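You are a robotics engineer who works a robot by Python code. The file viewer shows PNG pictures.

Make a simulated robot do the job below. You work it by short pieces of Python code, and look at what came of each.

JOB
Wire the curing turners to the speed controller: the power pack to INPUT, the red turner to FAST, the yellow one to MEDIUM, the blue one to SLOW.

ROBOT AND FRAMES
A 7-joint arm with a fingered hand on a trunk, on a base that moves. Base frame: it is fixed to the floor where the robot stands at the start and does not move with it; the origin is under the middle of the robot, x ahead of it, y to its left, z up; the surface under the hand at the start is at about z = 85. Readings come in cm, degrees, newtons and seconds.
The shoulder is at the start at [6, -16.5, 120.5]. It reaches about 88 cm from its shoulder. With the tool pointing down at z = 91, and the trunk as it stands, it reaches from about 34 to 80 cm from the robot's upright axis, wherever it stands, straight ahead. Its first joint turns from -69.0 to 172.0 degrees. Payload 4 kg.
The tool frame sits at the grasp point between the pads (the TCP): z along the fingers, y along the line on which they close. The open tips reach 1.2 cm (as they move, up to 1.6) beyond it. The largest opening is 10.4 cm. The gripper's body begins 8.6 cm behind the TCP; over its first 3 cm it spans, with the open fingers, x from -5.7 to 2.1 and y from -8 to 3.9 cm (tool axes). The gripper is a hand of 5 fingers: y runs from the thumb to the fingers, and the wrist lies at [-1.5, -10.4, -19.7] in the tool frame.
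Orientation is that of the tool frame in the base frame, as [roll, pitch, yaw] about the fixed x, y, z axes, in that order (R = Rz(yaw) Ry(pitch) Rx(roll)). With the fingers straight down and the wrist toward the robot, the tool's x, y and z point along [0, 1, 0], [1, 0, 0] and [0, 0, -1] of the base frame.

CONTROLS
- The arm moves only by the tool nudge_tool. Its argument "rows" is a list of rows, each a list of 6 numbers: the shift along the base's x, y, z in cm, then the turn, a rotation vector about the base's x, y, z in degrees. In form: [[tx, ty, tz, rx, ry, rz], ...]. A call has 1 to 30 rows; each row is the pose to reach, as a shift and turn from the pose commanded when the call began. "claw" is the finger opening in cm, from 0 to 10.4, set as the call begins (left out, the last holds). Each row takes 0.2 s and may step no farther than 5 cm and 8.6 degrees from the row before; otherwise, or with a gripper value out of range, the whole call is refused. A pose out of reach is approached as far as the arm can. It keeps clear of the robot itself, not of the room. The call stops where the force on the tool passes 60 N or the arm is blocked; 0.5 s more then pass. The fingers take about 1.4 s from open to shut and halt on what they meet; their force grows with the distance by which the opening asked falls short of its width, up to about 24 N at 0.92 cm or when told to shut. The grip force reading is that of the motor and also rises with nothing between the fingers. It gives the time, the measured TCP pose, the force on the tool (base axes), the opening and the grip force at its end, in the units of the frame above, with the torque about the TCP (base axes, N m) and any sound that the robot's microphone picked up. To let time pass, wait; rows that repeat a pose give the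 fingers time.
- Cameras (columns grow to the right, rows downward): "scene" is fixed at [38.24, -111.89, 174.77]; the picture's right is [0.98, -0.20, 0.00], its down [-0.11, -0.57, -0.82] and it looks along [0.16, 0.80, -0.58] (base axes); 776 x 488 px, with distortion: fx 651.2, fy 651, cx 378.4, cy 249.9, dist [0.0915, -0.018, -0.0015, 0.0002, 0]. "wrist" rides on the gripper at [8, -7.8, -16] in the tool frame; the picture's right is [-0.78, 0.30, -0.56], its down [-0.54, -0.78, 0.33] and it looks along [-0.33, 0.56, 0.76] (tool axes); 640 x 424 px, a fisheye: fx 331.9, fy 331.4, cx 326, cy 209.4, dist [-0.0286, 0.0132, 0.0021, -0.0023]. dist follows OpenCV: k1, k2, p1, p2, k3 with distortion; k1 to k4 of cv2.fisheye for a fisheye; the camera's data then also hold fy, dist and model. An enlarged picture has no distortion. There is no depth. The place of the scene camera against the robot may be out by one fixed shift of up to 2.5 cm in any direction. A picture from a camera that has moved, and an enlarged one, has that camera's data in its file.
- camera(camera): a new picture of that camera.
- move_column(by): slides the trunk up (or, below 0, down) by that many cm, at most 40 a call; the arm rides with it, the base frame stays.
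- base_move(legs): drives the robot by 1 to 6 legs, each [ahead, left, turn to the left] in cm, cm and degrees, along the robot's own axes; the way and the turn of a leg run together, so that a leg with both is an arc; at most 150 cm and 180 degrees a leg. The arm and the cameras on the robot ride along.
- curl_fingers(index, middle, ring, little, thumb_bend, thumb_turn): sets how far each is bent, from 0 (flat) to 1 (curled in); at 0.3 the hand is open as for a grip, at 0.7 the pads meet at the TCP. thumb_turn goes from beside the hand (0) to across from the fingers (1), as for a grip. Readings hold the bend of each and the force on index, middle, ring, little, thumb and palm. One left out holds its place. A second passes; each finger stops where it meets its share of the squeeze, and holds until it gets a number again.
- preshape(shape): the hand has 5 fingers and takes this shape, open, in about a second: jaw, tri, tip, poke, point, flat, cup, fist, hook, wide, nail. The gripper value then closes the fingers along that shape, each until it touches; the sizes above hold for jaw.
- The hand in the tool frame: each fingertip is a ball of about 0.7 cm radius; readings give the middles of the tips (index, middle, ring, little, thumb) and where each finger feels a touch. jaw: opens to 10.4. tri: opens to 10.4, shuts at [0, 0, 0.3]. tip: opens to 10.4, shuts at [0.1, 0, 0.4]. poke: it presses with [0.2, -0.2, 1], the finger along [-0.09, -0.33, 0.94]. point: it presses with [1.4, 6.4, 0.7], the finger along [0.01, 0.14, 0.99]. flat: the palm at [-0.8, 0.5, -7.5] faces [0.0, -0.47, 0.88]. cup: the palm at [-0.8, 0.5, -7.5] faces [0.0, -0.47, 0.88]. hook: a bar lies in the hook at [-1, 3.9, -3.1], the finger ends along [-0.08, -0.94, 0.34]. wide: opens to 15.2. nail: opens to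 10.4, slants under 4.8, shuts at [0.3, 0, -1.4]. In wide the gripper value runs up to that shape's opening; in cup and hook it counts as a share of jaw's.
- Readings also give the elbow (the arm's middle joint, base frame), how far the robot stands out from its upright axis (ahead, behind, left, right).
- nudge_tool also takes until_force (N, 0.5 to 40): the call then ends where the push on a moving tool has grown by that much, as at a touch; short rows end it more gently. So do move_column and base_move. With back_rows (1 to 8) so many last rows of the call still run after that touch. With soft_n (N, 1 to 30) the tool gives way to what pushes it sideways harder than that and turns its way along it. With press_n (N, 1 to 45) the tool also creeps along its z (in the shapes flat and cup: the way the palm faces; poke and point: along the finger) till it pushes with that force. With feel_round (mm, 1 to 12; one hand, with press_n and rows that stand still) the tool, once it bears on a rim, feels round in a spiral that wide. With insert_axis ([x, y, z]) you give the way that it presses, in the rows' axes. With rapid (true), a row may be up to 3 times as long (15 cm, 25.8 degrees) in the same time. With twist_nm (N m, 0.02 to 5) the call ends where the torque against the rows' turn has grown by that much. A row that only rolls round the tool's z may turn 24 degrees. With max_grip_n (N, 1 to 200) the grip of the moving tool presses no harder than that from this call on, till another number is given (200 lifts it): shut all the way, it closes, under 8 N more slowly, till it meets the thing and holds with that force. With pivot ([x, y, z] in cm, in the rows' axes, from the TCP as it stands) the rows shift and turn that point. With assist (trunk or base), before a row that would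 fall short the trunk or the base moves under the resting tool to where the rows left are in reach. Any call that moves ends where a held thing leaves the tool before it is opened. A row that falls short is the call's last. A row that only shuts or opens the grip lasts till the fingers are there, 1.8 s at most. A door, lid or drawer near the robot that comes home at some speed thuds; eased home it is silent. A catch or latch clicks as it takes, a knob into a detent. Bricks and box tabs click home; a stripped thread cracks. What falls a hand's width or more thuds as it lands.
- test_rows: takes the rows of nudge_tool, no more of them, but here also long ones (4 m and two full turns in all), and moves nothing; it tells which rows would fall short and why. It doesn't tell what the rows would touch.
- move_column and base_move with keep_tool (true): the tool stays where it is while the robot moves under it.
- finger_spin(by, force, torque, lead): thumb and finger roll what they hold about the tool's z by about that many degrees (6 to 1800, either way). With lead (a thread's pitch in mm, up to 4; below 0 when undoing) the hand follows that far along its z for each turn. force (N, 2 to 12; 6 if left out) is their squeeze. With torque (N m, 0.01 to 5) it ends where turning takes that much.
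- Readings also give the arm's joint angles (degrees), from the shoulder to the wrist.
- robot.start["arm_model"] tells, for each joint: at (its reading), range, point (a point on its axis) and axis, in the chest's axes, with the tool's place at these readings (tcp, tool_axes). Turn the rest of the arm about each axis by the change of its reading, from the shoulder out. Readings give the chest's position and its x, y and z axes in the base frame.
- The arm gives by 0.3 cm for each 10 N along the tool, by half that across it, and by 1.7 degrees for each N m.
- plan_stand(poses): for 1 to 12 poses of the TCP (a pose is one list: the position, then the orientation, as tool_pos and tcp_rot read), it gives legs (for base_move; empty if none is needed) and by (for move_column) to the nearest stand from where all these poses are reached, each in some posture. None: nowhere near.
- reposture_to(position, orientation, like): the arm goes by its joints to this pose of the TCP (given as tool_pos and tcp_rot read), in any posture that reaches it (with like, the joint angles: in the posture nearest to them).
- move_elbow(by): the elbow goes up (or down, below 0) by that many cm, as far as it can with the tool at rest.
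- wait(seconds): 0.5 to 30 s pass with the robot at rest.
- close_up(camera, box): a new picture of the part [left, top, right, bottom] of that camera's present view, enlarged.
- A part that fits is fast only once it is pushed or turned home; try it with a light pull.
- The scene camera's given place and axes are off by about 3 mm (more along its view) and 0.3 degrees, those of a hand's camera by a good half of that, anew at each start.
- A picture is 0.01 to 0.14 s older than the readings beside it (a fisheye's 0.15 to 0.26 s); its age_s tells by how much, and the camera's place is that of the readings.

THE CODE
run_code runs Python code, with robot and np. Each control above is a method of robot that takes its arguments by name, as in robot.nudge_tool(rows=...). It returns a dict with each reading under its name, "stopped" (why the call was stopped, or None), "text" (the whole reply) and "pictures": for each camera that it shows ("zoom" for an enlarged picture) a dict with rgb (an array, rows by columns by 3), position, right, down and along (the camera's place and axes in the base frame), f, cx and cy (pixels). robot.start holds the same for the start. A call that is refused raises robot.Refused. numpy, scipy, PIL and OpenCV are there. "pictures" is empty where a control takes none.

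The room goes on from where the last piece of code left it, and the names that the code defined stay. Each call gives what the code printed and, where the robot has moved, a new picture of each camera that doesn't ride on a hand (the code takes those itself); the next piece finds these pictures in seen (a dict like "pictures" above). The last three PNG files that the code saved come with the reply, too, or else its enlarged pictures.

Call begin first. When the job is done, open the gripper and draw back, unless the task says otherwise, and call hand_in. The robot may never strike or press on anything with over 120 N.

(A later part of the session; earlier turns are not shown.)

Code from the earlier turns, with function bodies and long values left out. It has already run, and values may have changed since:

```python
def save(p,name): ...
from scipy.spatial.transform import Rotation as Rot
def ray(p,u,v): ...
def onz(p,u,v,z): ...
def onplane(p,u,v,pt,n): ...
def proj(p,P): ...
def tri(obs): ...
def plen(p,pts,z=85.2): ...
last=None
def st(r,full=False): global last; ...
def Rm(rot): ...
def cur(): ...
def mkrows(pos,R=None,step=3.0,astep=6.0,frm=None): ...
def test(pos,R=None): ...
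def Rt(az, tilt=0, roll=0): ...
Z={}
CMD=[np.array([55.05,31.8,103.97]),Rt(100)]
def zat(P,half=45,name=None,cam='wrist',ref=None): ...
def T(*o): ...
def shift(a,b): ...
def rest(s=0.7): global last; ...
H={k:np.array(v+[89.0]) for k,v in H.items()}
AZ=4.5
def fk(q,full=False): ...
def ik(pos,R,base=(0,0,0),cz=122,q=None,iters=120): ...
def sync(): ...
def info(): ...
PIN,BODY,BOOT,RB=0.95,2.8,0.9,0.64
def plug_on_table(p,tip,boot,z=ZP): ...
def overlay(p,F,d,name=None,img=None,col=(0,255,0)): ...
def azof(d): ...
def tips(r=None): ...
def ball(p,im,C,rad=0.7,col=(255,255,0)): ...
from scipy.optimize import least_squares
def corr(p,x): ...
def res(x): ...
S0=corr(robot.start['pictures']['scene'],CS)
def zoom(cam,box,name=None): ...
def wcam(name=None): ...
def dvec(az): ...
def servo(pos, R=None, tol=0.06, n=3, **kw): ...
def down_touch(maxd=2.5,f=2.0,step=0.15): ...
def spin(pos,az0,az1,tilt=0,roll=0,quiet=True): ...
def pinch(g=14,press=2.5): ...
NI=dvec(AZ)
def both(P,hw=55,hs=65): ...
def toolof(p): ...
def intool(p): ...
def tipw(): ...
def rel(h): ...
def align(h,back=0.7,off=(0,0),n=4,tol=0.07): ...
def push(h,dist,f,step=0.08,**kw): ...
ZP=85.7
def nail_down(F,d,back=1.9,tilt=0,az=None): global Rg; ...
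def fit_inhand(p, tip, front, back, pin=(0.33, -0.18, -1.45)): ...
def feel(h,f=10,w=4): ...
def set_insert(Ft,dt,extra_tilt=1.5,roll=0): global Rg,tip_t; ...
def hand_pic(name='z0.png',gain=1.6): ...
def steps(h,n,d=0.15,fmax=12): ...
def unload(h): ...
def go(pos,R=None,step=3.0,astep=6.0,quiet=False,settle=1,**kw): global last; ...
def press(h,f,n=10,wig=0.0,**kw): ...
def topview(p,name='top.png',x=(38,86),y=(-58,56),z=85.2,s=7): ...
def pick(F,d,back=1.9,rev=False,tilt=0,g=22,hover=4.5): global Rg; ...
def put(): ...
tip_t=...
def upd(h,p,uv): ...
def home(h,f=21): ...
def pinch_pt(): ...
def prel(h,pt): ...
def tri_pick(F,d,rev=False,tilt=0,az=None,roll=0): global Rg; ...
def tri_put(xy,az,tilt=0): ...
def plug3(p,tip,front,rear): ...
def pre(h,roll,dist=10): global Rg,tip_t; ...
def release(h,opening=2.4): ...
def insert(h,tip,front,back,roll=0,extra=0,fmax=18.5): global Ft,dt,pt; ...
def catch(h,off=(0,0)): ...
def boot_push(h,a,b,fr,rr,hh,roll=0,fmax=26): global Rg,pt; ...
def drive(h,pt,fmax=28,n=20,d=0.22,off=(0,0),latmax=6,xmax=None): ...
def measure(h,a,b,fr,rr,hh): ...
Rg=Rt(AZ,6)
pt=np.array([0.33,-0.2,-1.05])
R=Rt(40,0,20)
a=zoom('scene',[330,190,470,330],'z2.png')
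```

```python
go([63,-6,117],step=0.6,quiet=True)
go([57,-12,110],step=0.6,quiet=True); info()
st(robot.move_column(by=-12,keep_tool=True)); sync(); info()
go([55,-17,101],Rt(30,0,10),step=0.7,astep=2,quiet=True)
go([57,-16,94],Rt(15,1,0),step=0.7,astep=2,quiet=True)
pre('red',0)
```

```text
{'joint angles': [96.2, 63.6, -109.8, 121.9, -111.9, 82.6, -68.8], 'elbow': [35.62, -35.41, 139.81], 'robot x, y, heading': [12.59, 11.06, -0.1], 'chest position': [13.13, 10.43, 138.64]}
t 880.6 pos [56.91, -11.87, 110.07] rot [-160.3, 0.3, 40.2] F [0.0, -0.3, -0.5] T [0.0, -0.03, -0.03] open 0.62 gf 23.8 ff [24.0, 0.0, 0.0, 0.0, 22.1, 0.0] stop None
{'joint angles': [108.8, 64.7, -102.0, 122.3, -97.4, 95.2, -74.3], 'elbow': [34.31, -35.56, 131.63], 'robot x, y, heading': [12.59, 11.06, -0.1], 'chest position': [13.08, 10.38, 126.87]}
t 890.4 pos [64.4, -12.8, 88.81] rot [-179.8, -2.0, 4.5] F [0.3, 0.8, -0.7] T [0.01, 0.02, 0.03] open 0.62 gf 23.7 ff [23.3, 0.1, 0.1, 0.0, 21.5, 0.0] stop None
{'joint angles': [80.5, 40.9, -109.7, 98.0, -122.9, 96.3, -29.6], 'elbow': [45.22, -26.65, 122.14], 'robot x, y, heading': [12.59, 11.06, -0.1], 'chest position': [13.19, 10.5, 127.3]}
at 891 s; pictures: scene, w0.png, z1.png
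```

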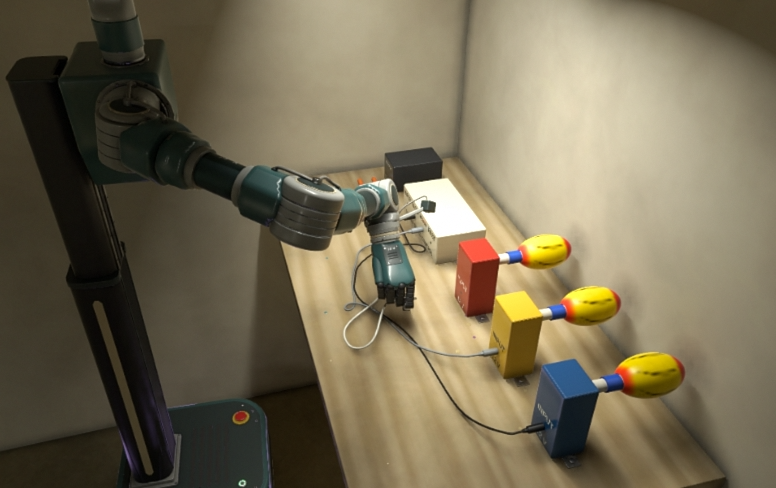

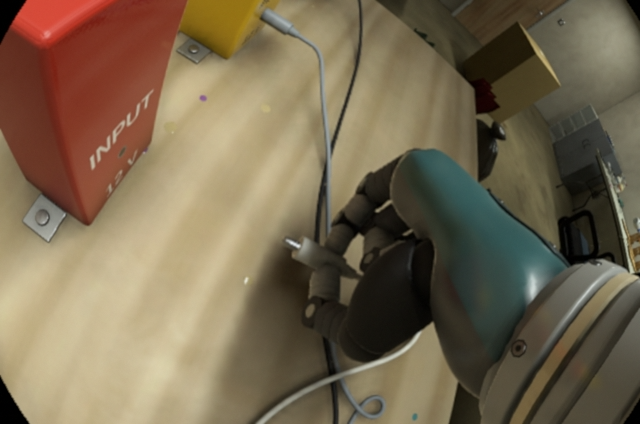

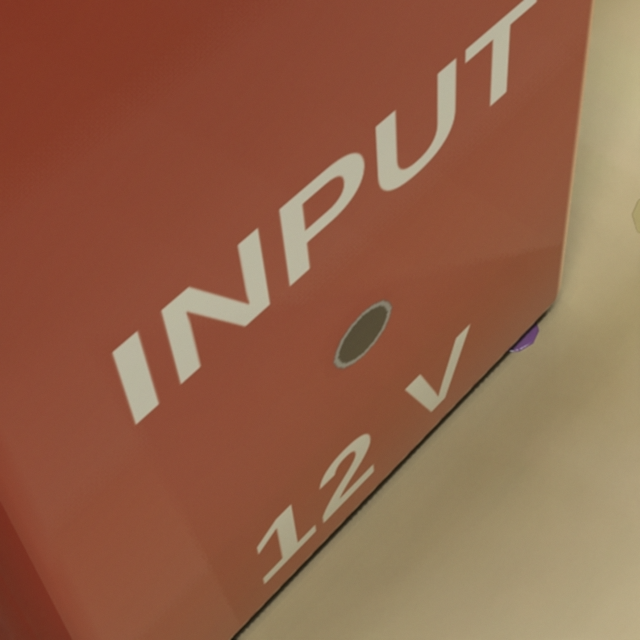

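```python
h_old=H['red'].copy(); upd('red',Z['sock'],(363,334)); H['red']=(H['red']+h_old)/2
go([67,-12,89],Rt(-30),step=1.5); rest()
Z['h4']=hand_pic('z0.png',1.2)
Z['h4s']=zat(np.array(last['tool_pos'])+[0,0,2],45,'z1.png',cam='scene')
def touch_pt(n=3):
    ts=[]
    for i in range(n):
        rest(0.5); t=last.get('touch')
        if t and t[0] and t[4]: ts.append((np.array(t[0])+np.array(t[4]))/2)
    return np.mean(ts,0)
print(touch_pt())
```

```text
red [ 77.44 -11.37  89.  ] shift axial,lateral 0.07 -0.11
t 893.0 pos [67.19, -12.09, 88.69] rot [-180.0, 0.0, -30.1] F [0.5, 0.5, -0.6] T [-0.04, -0.04, -0.02] open 0.62 gf 24.5 ff [23.4, 0.1, 0.1, 0.0, 21.4, 0.0] stop None
[ 0.26 -0.11 -1.32]
at 895 s; pictures: scene, z0.png, z1.png
```

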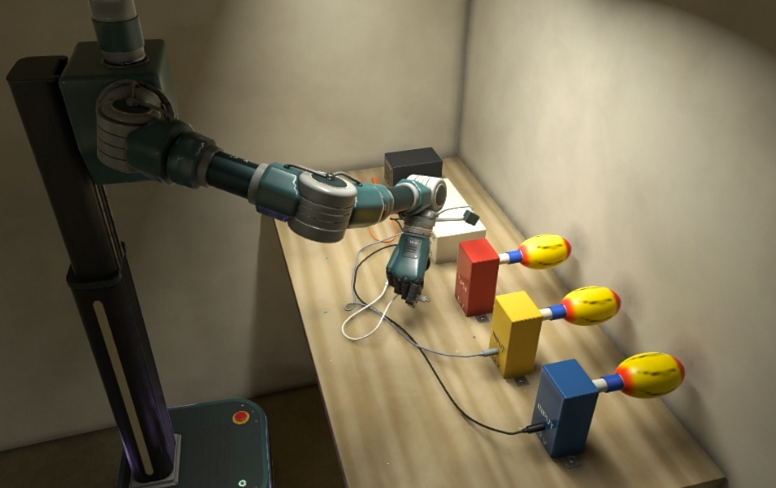

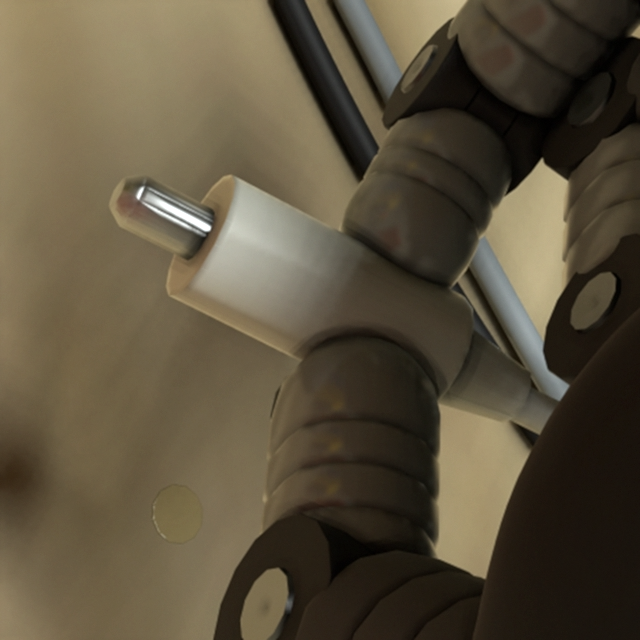

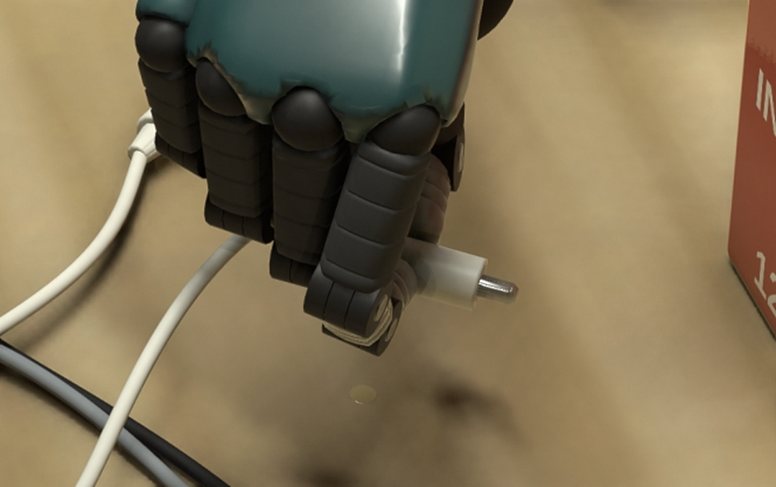

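```python
p1,R1=toolof(Z['h4'])
for nm,wa,sa in [('tip',(114,197),(518,293)),('front',(201,236),(479,285))]:
    X,e=T(('h4',)+wa,('h4s',)+sa);print(nm,R1.inv().apply(X-p1),e)
PINCH=(0.3,-0.14,-1.3)
Ft,dt=fit_inhand(Z['h4'],(114,197),(201,236),(521,397),pin=PINCH)
set_insert(Ft,dt,extra_tilt=0)
go(H['red']-6*NI-Rg.apply(tip_t),Rg,step=1.5,quiet=True)
align('red',3.0,n=1)
Z['h']=hand_pic(gain=1.2)
```

```text
tip [ 3.16 -0.33 -1.11] [0.014, 0.014]
front [ 2.23 -0.23 -1.17] [0.013, 0.013]
front [ 2.19 -0.2  -1.07] dir [ 0.99 -0.03  0.13] tip [ 3.14 -0.22 -0.95] res [-0.  -0.9  0.1  0.8  0.1 -0.1 -0.2  1.3 -0.3 -0.3]
tip_t [ 3.14 -0.22 -0.95] plug dir [ 1.    0.08 -0.  ] yaw -1.8 pitch 7.2
aligned [-2.99 -0.17  0.06] [-179.8, -7.5, 2.4]
at 900 s; pictures: scene, z0.png
```

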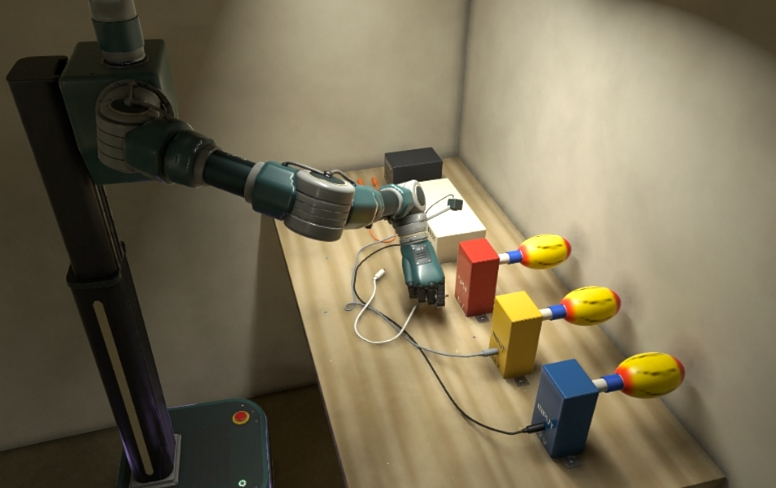

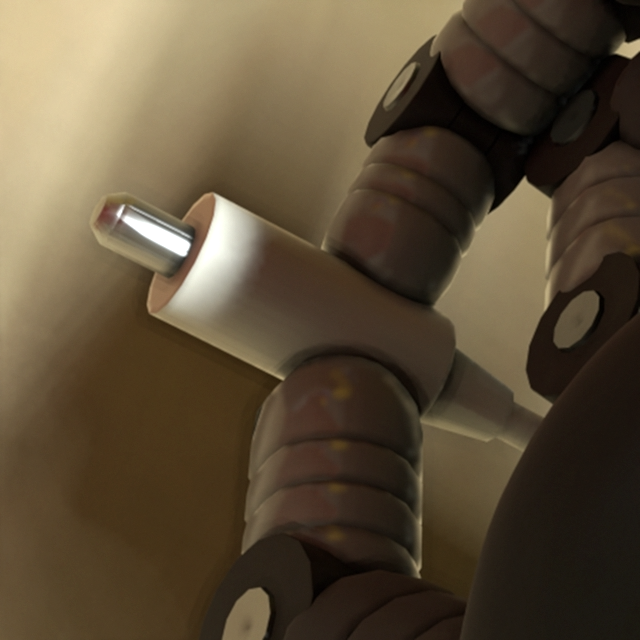

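```python
def fit2(p,tip,front,back,pin,tipz=None):
    h=intool(p)
    def f(x):
        Fc=x[:3];d=np.array([1,x[3],x[4]]);d/=np.linalg.norm(d)
        out=list((proj(h,[Fc+PIN*d])[0]-tip)/3)+list((proj(h,[Fc])[0]-front)/2)
        s=(pin[0]-Fc[0])/d[0];q=Fc+s*d
        out+=[(q[1]-pin[1])/0.08,(q[2]-pin[2])/0.05,x[3]/0.15,(x[4]-0.04)/0.04]
        out+=list((proj(h,[Fc-(BODY+BOOT)*d])[0]-back)/6)
        if tipz is not None: out.append(((Fc+PIN*d)[2]-tipz)/0.03)
        return out
    s=least_squares(f,[2,-0.2,-1.4,0,0]);x=s.x;d=np.array([1,x[3],x[4]]);d/=np.linalg.norm(d)
    print('front',x[:3],'dir',d,'tip',x[:3]+PIN*d,'res',s.fun.round(1));return x[:3],d
def insert(h,tip,front,back,roll=0,extra=0,fmax=19,tipz=None,off=(0,0)):
    global Ft,dt,pt
    tp=touch_pt(); print('touch',tp)
    Ft,dt=fit2(Z['h'],tip,front,back,(0.3,tp[1]-0.04,tp[2]),tipz)
    set_insert(Ft,dt,extra_tilt=extra,roll=roll)
    held=catch(h,off)
    pt=Ft-dt*(Ft[0]-0.33)/dt[0]; print(pt)
    hd=False
    if held:
        go(CMD[0]+0.3*NI,quiet=True); rest(0.5)
        hd=drive(h,pt,fmax=fmax,n=11,off=(0,0.08),xmax=-(Ft[0]-0.33)+0.5)
        if hd: drive(h,pt,fmax=13,n=3)
    return held,hd
held,hd=insert('red',(93,214),(181,255),(503,418),tipz=-1.11)
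if held:
    release('red'); a,b=both(H['red']-1.5*NI,45)
```

```text
touch [ 0.24 -0.12 -1.3 ]
front [ 2.25 -0.26 -1.18] dir [ 1.   -0.05  0.08] tip [ 3.19 -0.31 -1.1 ] res [ 0.4 -0.5  0.1  0.6 -0.1 -0.5 -0.3  0.9 -1.4 -0.7  0.2]
tip_t [ 3.19 -0.31 -1.1 ] plug dir [ 1.    0.08 -0.  ] yaw -2.8 pitch 4.3
aligned [-0.85 -0.08 -0.32] [179.9, -4.4, 1.6]
 in [-0.6   0.09 -0.08] [ 0.09 -0.25 -0.17]
 in [-0.44  0.01  0.16] [ 0.02  0.03 -0.15]
 in [-0.34 -0.09  0.16] [-0.06 -0.03 -0.22]
 in [-0.43 -0.08 -0.08] [-0.03 -0.03  0.14]
 in [-0.09  0.09 -0.11] [-0.03  0.11 -0.03]
 in [ 0.   -0.02 -0.15] [-0.04  0.11 -0.1 ]
 in [ 0.11 -0.2  -0.  ] [-1.79  0.26  0.03]
 in [0.26 0.16 0.07] [-2.9   0.96  0.34]
 in [0.46 0.05 0.23] [-4.36  1.57  1.14]
 in [ 0.53 -0.04 -0.07] [-5.41  0.91  1.08]
 in [0.6  0.   0.01] [-9.34  0.88  1.19]
 pull [ 0.57  0.09 -0.02] [-8.    0.83  0.8 ]
 pull [ 0.56  0.12 -0.03] [-4.74  1.07  1.04]
 pull [ 0.53  0.12 -0.05] [-2.79  1.78  1.58]
 pull [0.45 0.11 0.01] [-0.1   2.63  1.01]
 pull [ 0.44  0.18 -0.07] [2.57 2.86 0.83]
held True
[ 0.33 -0.17 -1.32]
[-2.37 -0.02 -0.06] F [-3.57  2.6   0.47] T [-0.05, -0.08, 0.07] thumb [0.23, -1.21, -1.49] op 0.69 ff 23.3 24.0 []
[-2.29 -0.04  0.06] F [-6.11  3.08  0.7 ] T [-0.01, -0.13, 0.09] thumb [0.23, -1.21, -1.49] op 0.69 ff 22.7 23.9 []
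[-2.29 -0.09  0.18] F [-9.5   2.13  0.78] T [0.0, -0.1, 0.06] thumb [0.24, -1.18, -1.48] op 0.69 ff 22.8 23.4 []
[-2.18 -0.1   0.24] F [-11.37   1.39   0.48] T [-0.02, -0.14, 0.07] thumb [0.24, -1.18, -1.48] op 0.68 ff 22.5 22.7 []
[-1.83  0.04 -0.12] F [-13.25   1.38   1.68] T [0.03, -0.17, 0.06] thumb [0.26, -1.2, -1.46] op 0.67 ff 23.8 23.8 ['heard: snap']
[-1.82  0.05 -0.02] F [-8.33  2.01  1.28] T [-0.01, -0.13, 0.08] thumb [0.29, -1.23, -1.45] op 0.67 ff 23.4 24.1 []
[-1.85  0.03 -0.03] F [-12.62   4.     1.15] T [-0.03, -0.19, 0.1] thumb [0.29, -1.23, -1.45] op 0.67 ff 21.9 25.0 []
[-1.6  -0.03  0.08] F [-16.55   4.2    0.99] T [-0.02, -0.26, 0.04] thumb [0.21, -1.21, -1.53] op 0.67 ff 20.9 24.1 []
unloaded [0.94 0.05 0.14] [-1.49  3.59 -1.24]
t 943.9 pos [67.54, -12.41, 92.92] rot [-179.8, -4.5, 1.4] F [-0.2, 0.7, -0.2] T [-0.02, -0.04, 0.02] open 2.45 gf 0.0 ff [0.0, 0.1, 0.0, 0.0, 0.0, 0.0] stop None
at 945 s; pictures: scene, z0.png, z1.png
```

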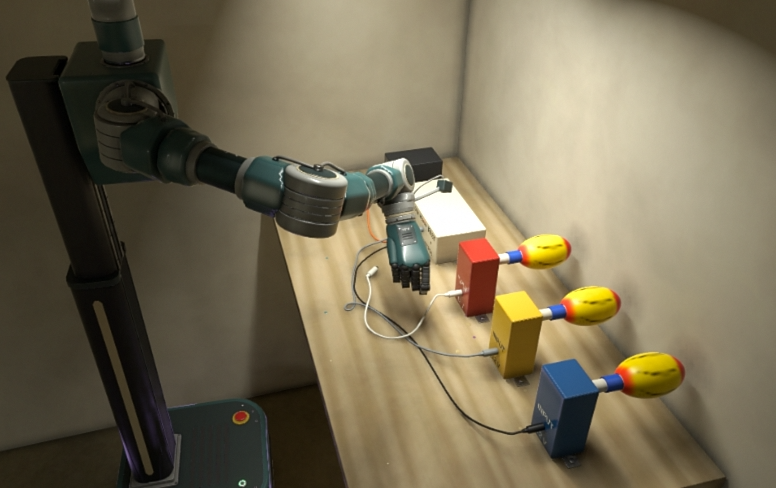

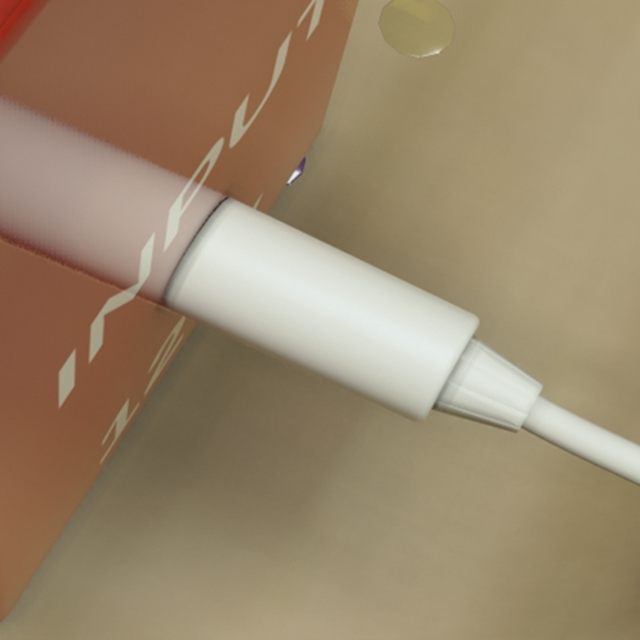

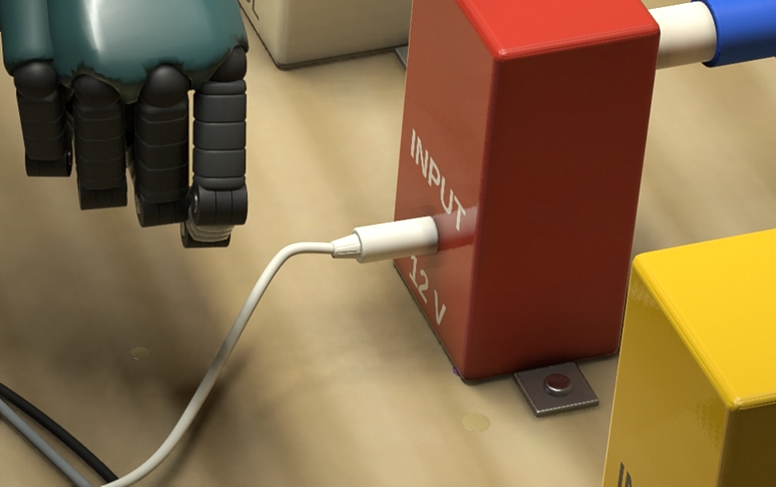

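```python
Pq=onz(S0,373,271,85.7); print(Pq)
sync()
go([62,-4,98],Rt(30),quiet=True)
go([Pq[0]-0.8,Pq[1]-1.5,90.3],Rt(58),claw=2.3); rest(); info()
w=wcam('w0.png'); Z['k']=zat(Pq,65,'z1.png',ref=w)
```

```text
[61.61  4.   85.7 ]
t 948.6 pos [60.68, 2.63, 90.19] rot [180.0, 0.3, 57.9] F [-0.1, -0.2, 0.1] T [0.02, -0.01, -0.02] open 2.45 gf 0.0 ff [0.1, 0.0, 0.0, 0.0, 0.0, 0.0] stop None
{'joint angles': [84.0, 31.1, -116.2, 115.6, -139.3, 88.5, -51.5], 'elbow': [48.7, -21.74, 123.25], 'robot x, y, heading': [12.59, 11.06, -0.1], 'chest position': [13.24, 10.63, 127.36]}
at 949 s; pictures: scene, w0.png, z1.png
```

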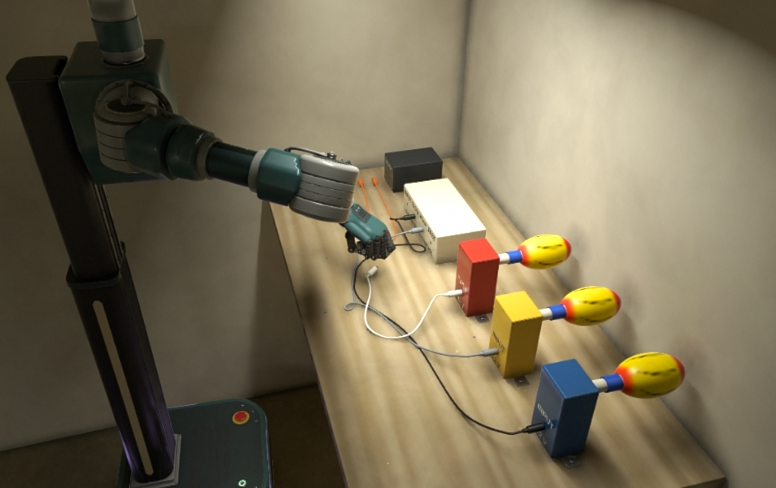

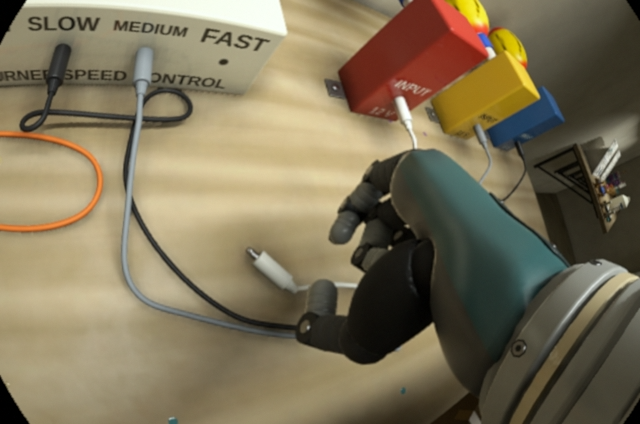

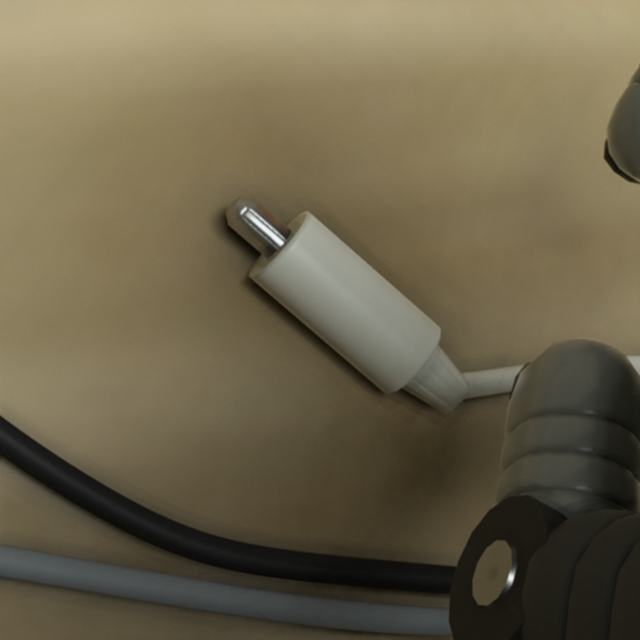

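```python
F,d=plug_on_table(Z['k'],(231,205),(458,400),ZP)
go(CMD[0]+[0,0,2],quiet=True); st(robot.preshape(shape='tri')); go(CMD[0],claw=2.6,settle=4,quiet=True)
ok=tri_pick(F,d)
if ok:
    tri_put([65,1],35)
    go(CMD[0]+[0,0,3],quiet=True); st(robot.preshape(shape='nail')); go(CMD[0]+[-1,-0.8,-2],claw=2.3,quiet=True); rest()
    w=wcam('w0.png'); Z['k']=zat([65,1,85.7],55,'z1.png',ref=w)
```

```text
front [62.37  4.93 85.7 ] az 46.4 len 4.65
t 951.0 pos [60.53, 2.79, 92.21] rot [-180.0, 0.0, 58.2] F [-0.7, -0.5, 0.4] T [0.01, 0.0, 0.01] open 9.4 gf 0.1 ff [0.0, 0.0, 0.1, 0.0, 0.0, 0.1] stop None
t 957.7 pos [61.54, 3.75, 88.08] rot [179.8, -0.3, 46.7] F [-0.3, -0.9, 0.7] T [0.02, 0.01, 0.0] open 2.5 gf 0.0 ff [0.1, 0.0, 0.0, 0.0, 0.1, 0.1] stop None
t 961.4 pos [61.37, 3.72, 86.21] rot [179.9, -0.3, 46.7] F [-0.2, -0.5, 1.5] T [-0.01, 0.03, -0.02] open 2.55 gf 0.0 ff [0.0, 0.3, 0.0, 0.0, 1.0, 0.0] stop stopped in row 16: the force on the tool changed by as much as was asked; the commanded pose now lies on the row's line, as far along as the tool got
stopped in row 16: the force on the tool changed by as much as was asked; the commanded pose now lies on the row's line, as far along as the tool got
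t 963.5 pos [61.34, 3.77, 86.04] rot [180.0, -0.3, 46.8] F [-0.5, -0.5, 3.5] T [0.11, 0.05, 0.01] open 2.45 gf 0.0 ff [0.0, 0.1, 0.0, 0.0, 4.0, 0.1] stop None
t 965.2 pos [61.31, 3.73, 86.08] rot [179.9, -0.3, 46.7] F [0.4, 0.0, 1.9] T [0.02, -0.02, 0.02] open 0.44 gf 9.4 ff [5.2, 4.4, 0.1, 0.0, 11.3, 0.0] stop None
[[0.92, 1.01, 0.37], [-0.92, 1.11, 0.4], [-2.5, -0.71, -6.22], [-3.57, -0.73, -6.81], [-0.01, -1.18, 0.46]] [[0.92, 0.51, 0.54], [-0.92, 0.57, 0.53], None, None, [0.01, -0.81, 0.51]]
t 967.3 pos [61.38, 3.9, 88.11] rot [179.8, -0.4, 46.7] F [0.1, -0.3, 0.5] T [0.01, 0.01, -0.01] open 0.45 gf 10.5 ff [5.2, 4.7, 0.0, 0.0, 10.0, 0.1] stop None
t 972.3 pos [65.08, 1.09, 86.44] rot [-179.8, 0.2, 35.1] F [0.2, -0.1, 0.7] T [0.0, 0.01, -0.01] open 0.42 gf 10.0 ff [5.9, 4.1, 0.1, 0.0, 10.1, 0.0] stop stopped in row 11: the force on the tool changed by as much as was asked; the commanded pose now lies on the row's line, as far along as the tool got
stopped in row 11: the force on the tool changed by as much as was asked; the commanded pose now lies on the row's line, as far along as the tool got
t 977.5 pos [65.1, 1.13, 92.34] rot [-179.8, 0.2, 35.1] F [-0.5, 0.5, -0.5] T [-0.02, -0.01, 0.01] open 9.66 gf 0.0 ff [0.1, 0.0, 0.0, 0.1, 0.0, 0.0] stop None
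at 980 s; pictures: scene, z0.png, w0.png, z1.png
```

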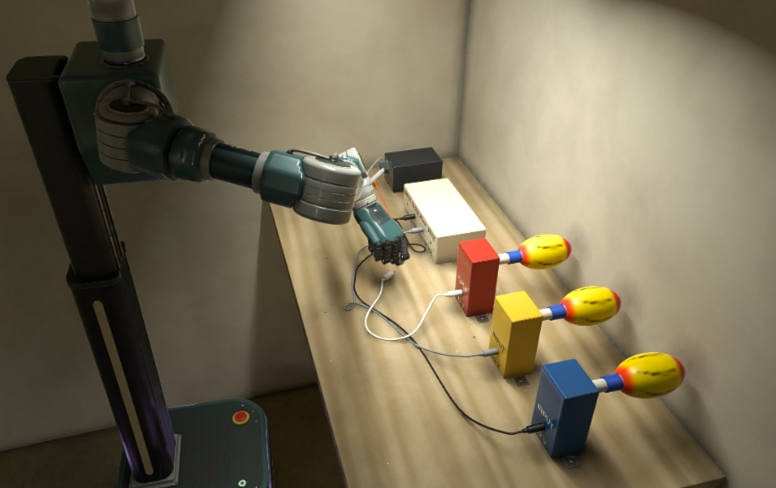

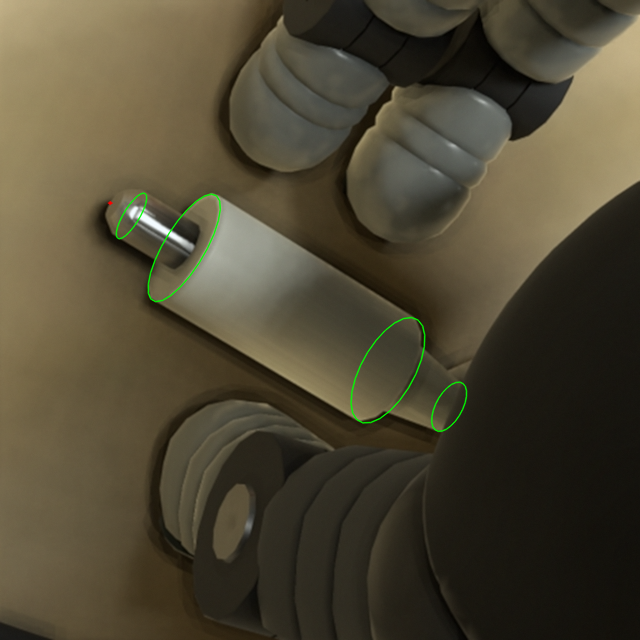

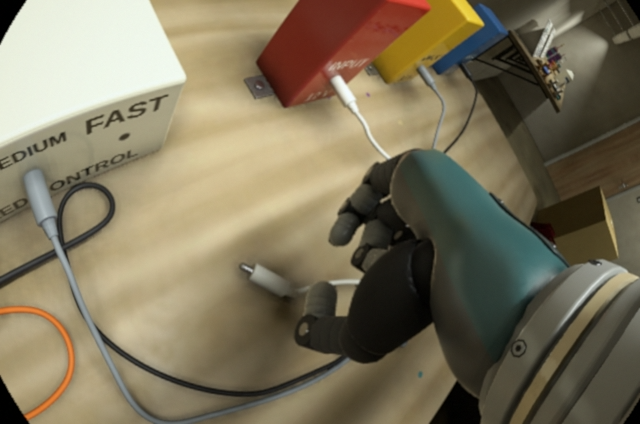

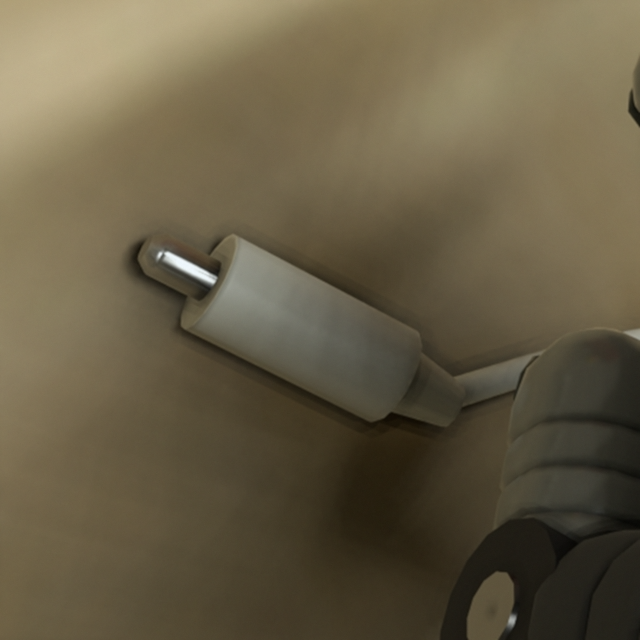

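```python
F,d=plug_on_table(Z['k'],(141,252),(457,404),ZP)
ok=pick(F,d,2.0,g=30)
if ok:
    go(CMD[0]+[0,0,2],quiet=True)
    pre('FAST',17)
```

```text
front [65.93  2.46 85.7 ] az 38.1 len 4.67
t 983.6 pos [64.1, 1.26, 85.39] rot [-179.9, 0.0, 37.6] F [-0.1, -0.2, 0.2] T [-0.01, -0.02, 0.03] open 2.38 gf 0.1 ff [0.0, 0.1, 0.0, 0.1, 0.0, 0.1] stop None
t 986.6 pos [64.11, 1.29, 84.22] rot [-179.9, 0.0, 37.6] F [0.8, 0.8, 0.8] T [0.01, -0.02, -0.01] open 2.4 gf 0.0 ff [0.3, 0.1, 0.0, 0.0, 0.0, 0.0] stop stopped in row 13: the force on the tool changed by as much as was asked; the commanded pose now lies on the row's line, as far along as the tool got
stopped in row 13: the force on the tool changed by as much as was asked; the commanded pose now lies on the row's line, as far along as the tool got
front in tool [ 2.16  0.18 -1.48]
t 988.7 pos [64.24, 1.25, 84.28] rot [179.9, 0.0, 37.5] F [0.1, -2.0, 5.5] T [-0.01, -0.09, -0.01] open 2.25 gf 0.0 ff [5.1, 0.0, 0.1, 0.0, 0.4, 0.0] stop None
t 990.4 pos [64.05, 1.21, 84.25] rot [-180.0, 0.1, 37.5] F [0.9, -0.5, 3.4] T [-0.06, -0.03, -0.07] open 0.86 gf 10.0 ff [10.1, 0.1, 0.0, 0.1, 8.2, 0.0] stop None
[[0.42, 0.98, -1.44], [-0.98, -0.39, -5.53], [-2.53, -0.75, -6.27], [-3.6, -0.84, -6.82], [0.29, -1.34, -1.57]] [[0.44, 0.7, -1.3], None, None, None, [0.33, -0.63, -1.5]]
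t 996.0 pos [64.02, 1.3, 87.59] rot [-179.9, 0.0, 37.7] F [-0.2, -0.6, -0.5] T [0.0, -0.01, -0.02] open 0.69 gf 24.1 ff [21.6, 0.0, 0.0, 0.0, 20.9, 0.1] stop None
[0.4, 0.98, -1.43] [0.31, -1.22, -1.57] [[0.28, 0.45, -1.38], None, None, None, [0.28, -0.71, -1.47]]
t 999.1 pos [62.95, 7.06, 89.11] rot [-163.1, -2.0, 4.0] F [0.7, -0.8, -0.3] T [-0.02, -0.02, 0.02] open 0.6 gf 24.0 ff [22.7, 0.0, 0.0, 0.0, 21.7, 0.1] stop None
{'joint angles': [73.8, 24.2, -97.1, 94.9, -115.3, 96.0, -20.1], 'elbow': [49.45, -17.88, 118.26], 'robot x, y, heading': [12.59, 11.06, -0.1], 'chest position': [13.28, 10.68, 127.42]}
at 1000 s; pictures: scene, z0.png, w0.png, z1.png
```

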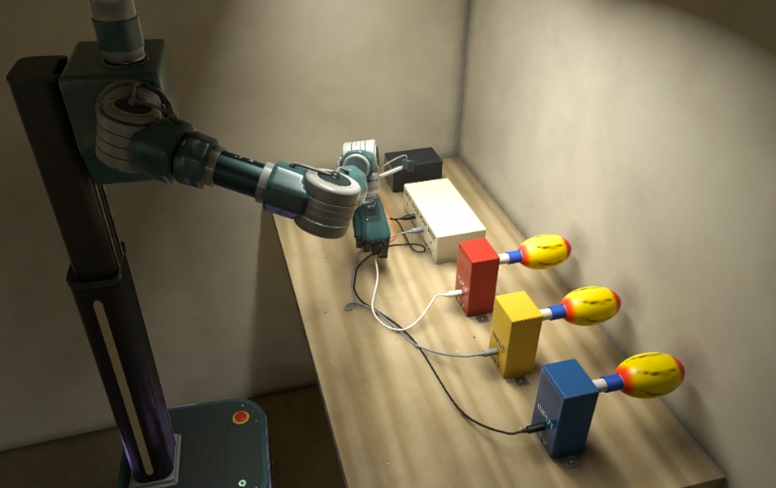

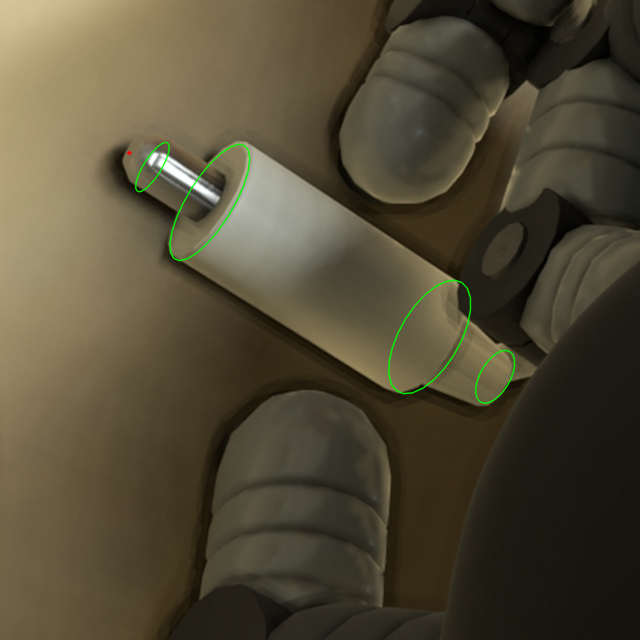

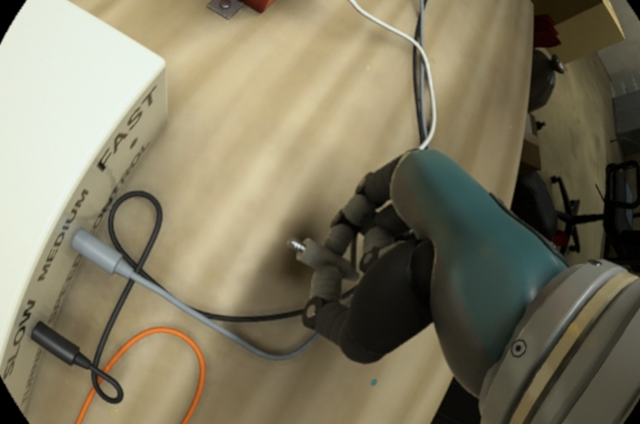

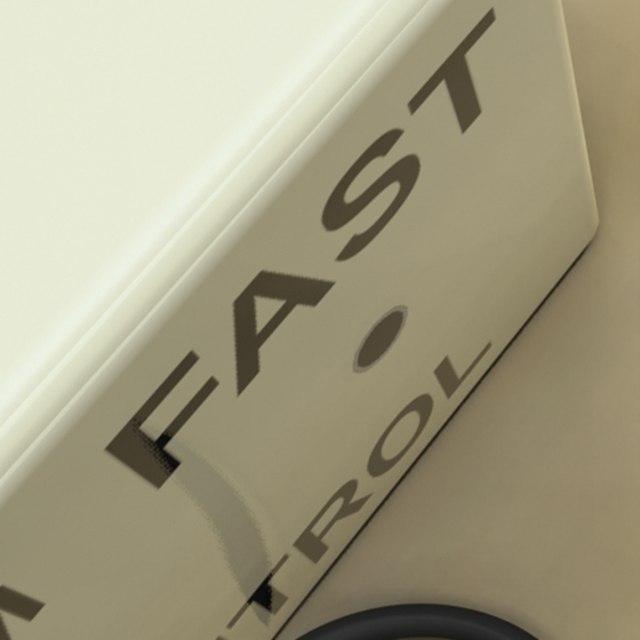

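```python
upd('FAST',Z['sock'],(380.5,339))
go(H['FAST']-3*NI-Rg.apply(tip_t)+[0,0,1.0],step=1.5,quiet=True)
align('FAST',2.5,n=1); info()
Z['h']=hand_pic(gain=1.2); print(touch_pt())
```

```text
FAST [76.04  7.71 89.  ] shift axial,lateral -0.05 -0.16
aligned [-2.43 -0.1  -0.02] [-163.1, -2.0, 4.1]
{'joint angles': [74.1, 17.5, -96.8, 75.1, -115.0, 90.9, -32.2], 'elbow': [50.32, -13.9, 118.18], 'robot x, y, heading': [12.59, 11.06, -0.1], 'chest position': [13.1, 10.73, 127.41]}
[ 0.3  -0.08 -1.31]
at 1005 s; pictures: scene, z0.png
```

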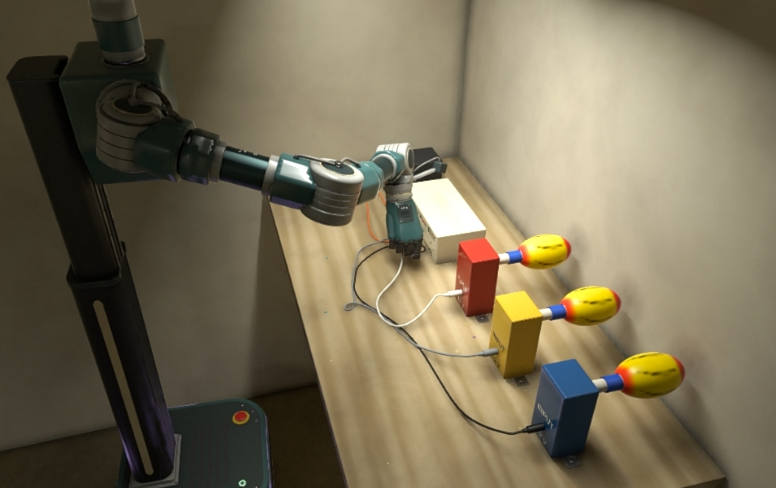

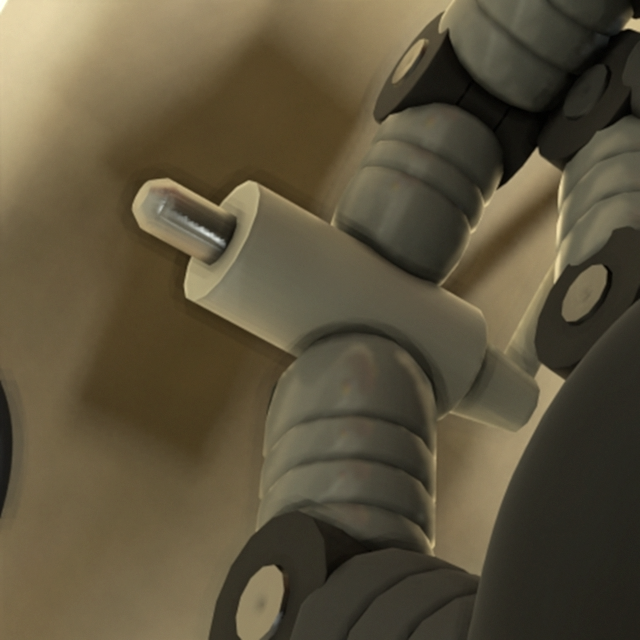

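```python
held,hd=insert('FAST',(136,200),(222,241),(528,407),roll=17,tipz=-1.28)
if held:
    release('FAST'); a,b=both(H['FAST']-1.5*NI,45)
```

```text
touch [ 0.29 -0.11 -1.32]
front [ 1.99 -0.26 -1.3 ] dir [ 1.   -0.05  0.03] tip [ 2.94 -0.31 -1.27] res [ 0.5 -0.8 -0.1  0.7 -0.4 -0.7 -0.3 -0.2 -0.8 -0.8  0.4]
tip_t [ 2.94 -0.31 -1.27] plug dir [ 1.    0.08 -0.  ] yaw -2.8 pitch 1.8
aligned [-0.73 -0.02  0.04] [-163.1, -0.8, 1.7]
 in [-0.71 -0.04 -0.05] [ 0.04 -0.15 -0.41]
 in [-0.51  0.07  0.05] [-0.05  0.31 -0.25]
 in [-0.24  0.12 -0.18] [-0.05 -0.09 -0.41]
 in [-0.15 -0.14  0.06] [ 0.18  0.16 -0.32]
 in [-0.15 -0.13  0.06] [ 0.04  0.02 -0.57]
 in [-0.37  0.12 -0.09] [-0.04 -0.04 -0.05]
 in [-0.16 -0.08  0.01] [-0.01 -0.07 -0.25]
 in [ 0.05  0.11 -0.07] [-0.67  0.22  0.13]
 in [0.07 0.24 0.17] [-2.45  0.82  0.47]
 in [ 0.26 -0.06  0.15] [-4.8  1.2  0.6]
 in [ 0.49 -0.14 -0.19] [-7.32  0.93  1.55]
 pull [ 0.48 -0.07 -0.02] [-5.49  0.75  2.33]
 pull [ 0.42 -0.01 -0.14] [-2.03  1.45  2.07]
 pull [ 0.28  0.05 -0.12] [0.86 1.86 1.9 ]
 pull [ 0.18 -0.06 -0.06] [3.01 3.16 2.  ]
held True
[ 0.33 -0.18 -1.35]
[-2.34 -0.01 -0.09] F [-2.83  1.58  0.65] T [-0.03, -0.08, 0.06] thumb [0.45, -1.33, -1.52] op 0.61 ff 22.5 23.0 []
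[-2.23  0.13 -0.14] F [-6.53  1.28  0.35] T [-0.01, -0.1, 0.03] thumb [0.35, -1.28, -1.55] op 0.61 ff 21.8 22.3 []
[-2.19 -0.01  0.02] F [-9.13  0.84  0.38] T [-0.01, -0.12, -0.01] thumb [0.15, -1.26, -1.42] op 0.61 ff 21.4 22.2 []
[-1.97 -0.1  -0.04] F [-10.68   1.18   0.75] T [0.0, -0.18, 0.01] thumb [0.15, -1.26, -1.42] op 0.6 ff 20.9 21.9 []
SOUND ['snap']
[-1.71 -0.1   0.11] F [-8.64  0.22  0.53] T [0.02, -0.15, 0.0] thumb [0.15, -1.26, -1.42] op 0.59 ff 21.6 21.7 ['heard: snap']
[-1.72 -0.06  0.12] F [-8.82  0.18  0.54] T [0.0, -0.14, -0.04] thumb [0.29, -1.23, -1.5] op 0.59 ff 21.9 21.5 []
[-1.54 -0.    0.13] F [-10.6    0.35   0.49] T [0.01, -0.13, 0.0] thumb [0.29, -1.23, -1.5] op 0.59 ff 21.2 21.4 []
[-1.51 -0.03 -0.03] F [-15.1    1.43   4.14] T [-0.04, -0.19, -0.08] thumb [0.27, -1.26, -1.55] op 0.6 ff 21.0 23.2 []
unloaded [0.83 0.08 0.04] [1.24 1.39 1.56]
t 1043.7 pos [66.29, 6.61, 92.92] rot [-163.2, -0.8, 1.3] F [-0.2, -0.3, -0.1] T [-0.02, -0.02, 0.0] open 2.37 gf 0.0 ff [0.0, 0.0, 0.0, 0.1, 0.1, 0.1] stop None
at 1044 s; pictures: scene, z0.png, z1.png
```

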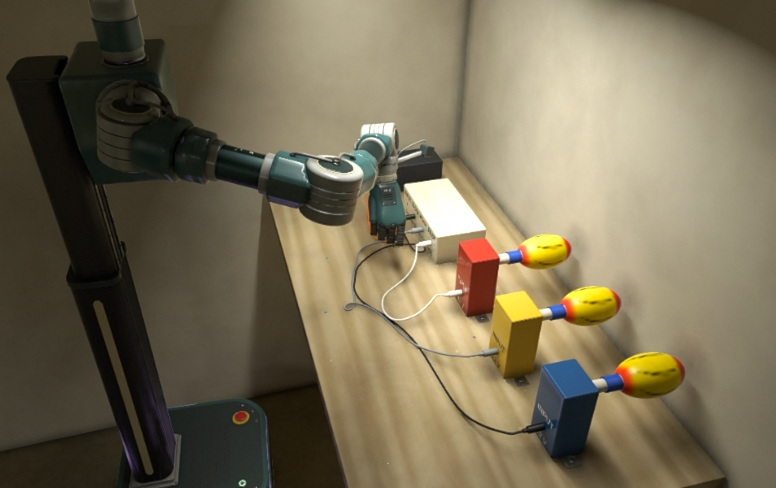

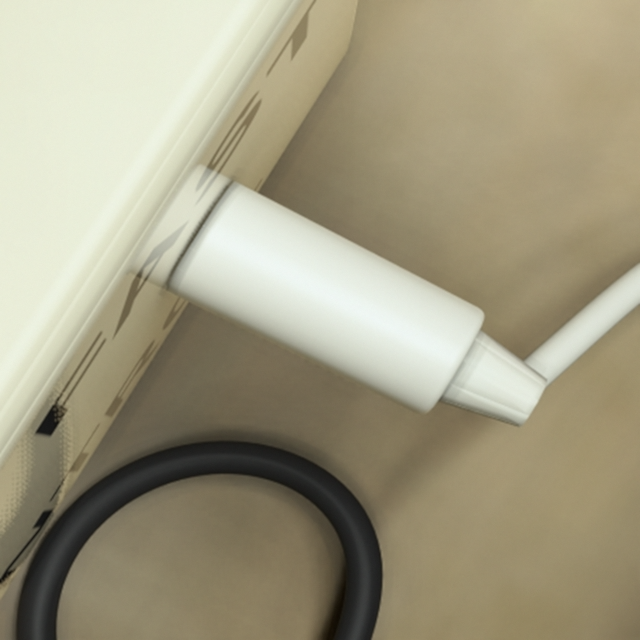

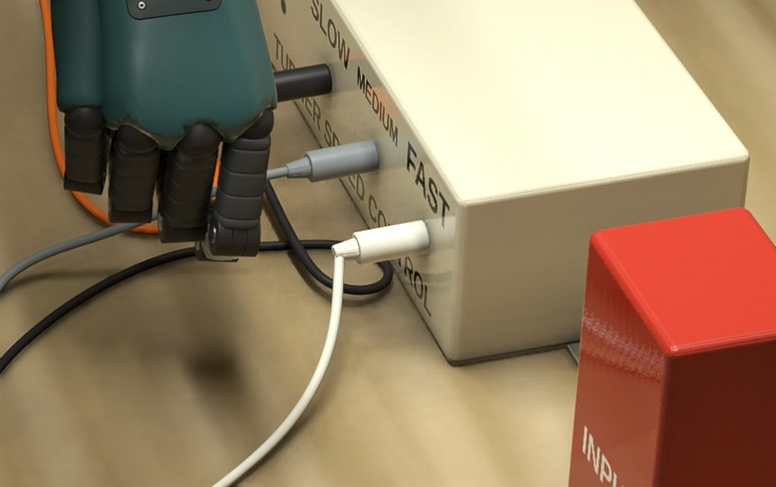

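```python
def wall(P): return (52.97+0.075*(P[0]-65.86)-P[1])*0.997
def clear(pos,R):
    return {n:round(float(wall(np.array(pos)+R.apply(v))),1) for n,v in dict(wrist=[-1.5,-10.4,-19.7],cam=[8,-7.8,-16]).items()}
Rroll=lambda r,t=3: Rot.from_rotvec(NI*np.radians(r))*Rt(AZ,t)
poses=dict(cn=([65.6,36,86.2],Rt(60)),cf=([70,35,86.2],Rt(45)),pk=([56,31,84.4],Rt(40)),pk2=([62,36,84.4],Rt(30)),inp=([72.7,25.5,87.6],Rroll(0)),pack=([71.5,42.5,87.8],Rroll(28)),packpre=([61,41.5,89],Rroll(28)))
for n,(p,R) in poses.items(): print(n,clear(p,R))
for b_ in [(19,19,0),(22,19,0),(20,17,15),(21,16,25)]:
    print(b_)
    for n,(p,R) in poses.items():
        q,e,m,el=ik(p,R,b_,124); print('  ',n,round(e,1),round(m),q.round().astype(int).tolist(),el.round())
```

```text
cn {'wrist': 12.3, 'cam': 5.9}
cf {'wrist': 11.3, 'cam': 7.1}
pk {'wrist': 13.6, 'cam': 10.2}
pk2 {'wrist': 7.9, 'cam': 6.1}
inp {'wrist': 17.5, 'cam': 20.1}
pack {'wrist': 10.9, 'cam': 11.6}
packpre {'wrist': 11.1, 'cam': 11.9}
(19, 19, 0)
   cn 0.0 13 [83, -10, -115, 85, -123, 90, -46] [ 57.  11. 119.]
   cf 0.0 10 [81, -13, -113, 71, -118, 93, -44] [ 57.  12. 118.]
   pk 0.0 11 [84, -12, -121, 98, -111, 98, -14] [ 57.  11. 119.]
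   pk2 0.0 5 [79, -18, -115, 74, -110, 100, -23] [ 56.  15. 117.]
   inp 0.0 16 [86, -7, -116, 66, -99, 98, -19] [ 58.   9. 121.]
   pack 0.0 8 [78, -15, -100, 54, -102, 85, -22] [ 56.  13. 117.]
   packpre 0.0 14 [82, -9, -104, 82, -99, 85, 0] [ 58.  10. 119.]
(22, 19, 0)
   cn 0.0 12 [84, -11, -116, 90, -122, 92, -41] [ 60.  11. 120.]
   cf 0.0 11 [82, -12, -115, 77, -117, 94, -39] [ 60.  12. 119.]
   pk 0.0 9 [83, -14, -121, 101, -110, 99, -9] [ 60.  12. 119.]
   pk2 0.0 5 [79, -18, -116, 79, -108, 101, -18] [ 59.  15. 117.]
   inp 0.0 17 [87, -6, -118, 73, -96, 98, -13] [ 61.   8. 122.]
   pack 0.0 10 [78, -13, -101, 63, -101, 85, -15] [ 60.  12. 117.]
   packpre 0.0 14 [82, -9, -105, 87, -99, 85, 6] [ 61.  10. 119.]
(20, 17, 15)
   cn 0.0 24 [87, 2, -119, 93, -118, 91, -36] [ 62.  12. 121.]
   cf 0.0 22 [86, 1, -117, 81, -112, 93, -34] [ 62.  13. 121.]
   pk 0.0 19 [87, -2, -123, 103, -105, 96, -5] [ 62.  14. 121.]
   pk2 0.0 17 [84, -6, -119, 82, -101, 97, -13] [ 61.  17. 120.]
   inp 0.0 18 [89, 9, -119, 78, -94, 97, -9] [ 63.   8. 123.]
   pack 0.0 26 [81, 3, -103, 68, -98, 83, -11] [ 62.  12. 119.]
   packpre 0.0 28 [85, 5, -106, 90, -97, 83, 10] [ 63.  11. 120.]
(21, 16, 25)
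   cn 0.0 23 [88, 11, -120, 99, -117, 92, -30] [ 65.  14. 122.]
   cf 0.0 22 [87, 11, -119, 88, -111, 93, -28] [ 66.  13. 122.]
   pk 0.0 20 [87, 6, -124, 108, -103, 95, 2] [ 64.  16. 121.]
   pk2 0.0 19 [86, 3, -121, 88, -98, 96, -7] [ 64.  18. 121.]
   inp 0.0 18 [90, 21, -119, 86, -94, 97, -3] [ 67.   8. 123.]
   pack 0.0 33 [82, 15, -103, 77, -97, 82, -4] [ 66.  11. 119.]
   packpre 0.0 32 [85, 15, -106, 97, -97, 83, 16] [ 66.  11. 121.]
at 1044 s; pictures: none, as the robot has not moved
```

```python
sync()
go([62,12,102],Rt(40),quiet=True)
st(robot.base_move(legs=[[7.4,5,0],[0,0,15]],keep_tool=True)); sync(); info()
st(robot.preshape(shape='tip'))
go([62,30,96],Rt(60),claw=2.0); rest(); info(); print(clear(*cur()))
w=wcam('w0.png'); topview(w,y=(5,56),x=(50,80),s=14)
```

```text
t 1051.4 pos [62.09, 11.65, 101.89] rot [-180.0, -0.1, 40.1] F [-0.5, 0.3, -0.2] T [-0.02, 0.04, 0.02] open 2.37 gf 0.1 ff [0.1, 0.1, 0.0, 0.1, 0.0, 0.0] stop None
{'joint angles': [100.6, 38.3, -113.0, 133.4, -108.3, 107.2, -20.9], 'elbow': [61.85, -10.66, 131.89], 'robot x, y, heading': [20.5, 16.06, 14.7], 'chest position': [20.64, 15.53, 127.4]}
t 1052.8 pos [62.09, 11.65, 101.89] rot [-180.0, 0.0, 40.1] F [0.1, 0.2, -0.1] T [0.01, -0.03, -0.02] open 9.51 gf 0.1 ff [0.1, 0.0, 0.1, 0.1, 0.0, 0.0] stop None
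t 1055.1 pos [61.79, 30.04, 95.88] rot [-179.9, -0.1, 59.6] F [0.3, -1.0, -0.4] T [0.0, -0.01, 0.0] open 2.05 gf 0.0 ff [0.0, 0.0, 0.1, 0.1, 0.1, 0.1] stop None
{'joint angles': [95.6, 7.4, -115.7, 111.3, -112.4, 97.1, -28.2], 'elbow': [63.82, 7.8, 129.42], 'robot x, y, heading': [20.5, 16.06, 14.7], 'chest position': [20.69, 15.81, 127.06]}
{'wrist': 17.9, 'cam': 11.6}
at 1056 s; pictures: scene, w0.png, top.png
```

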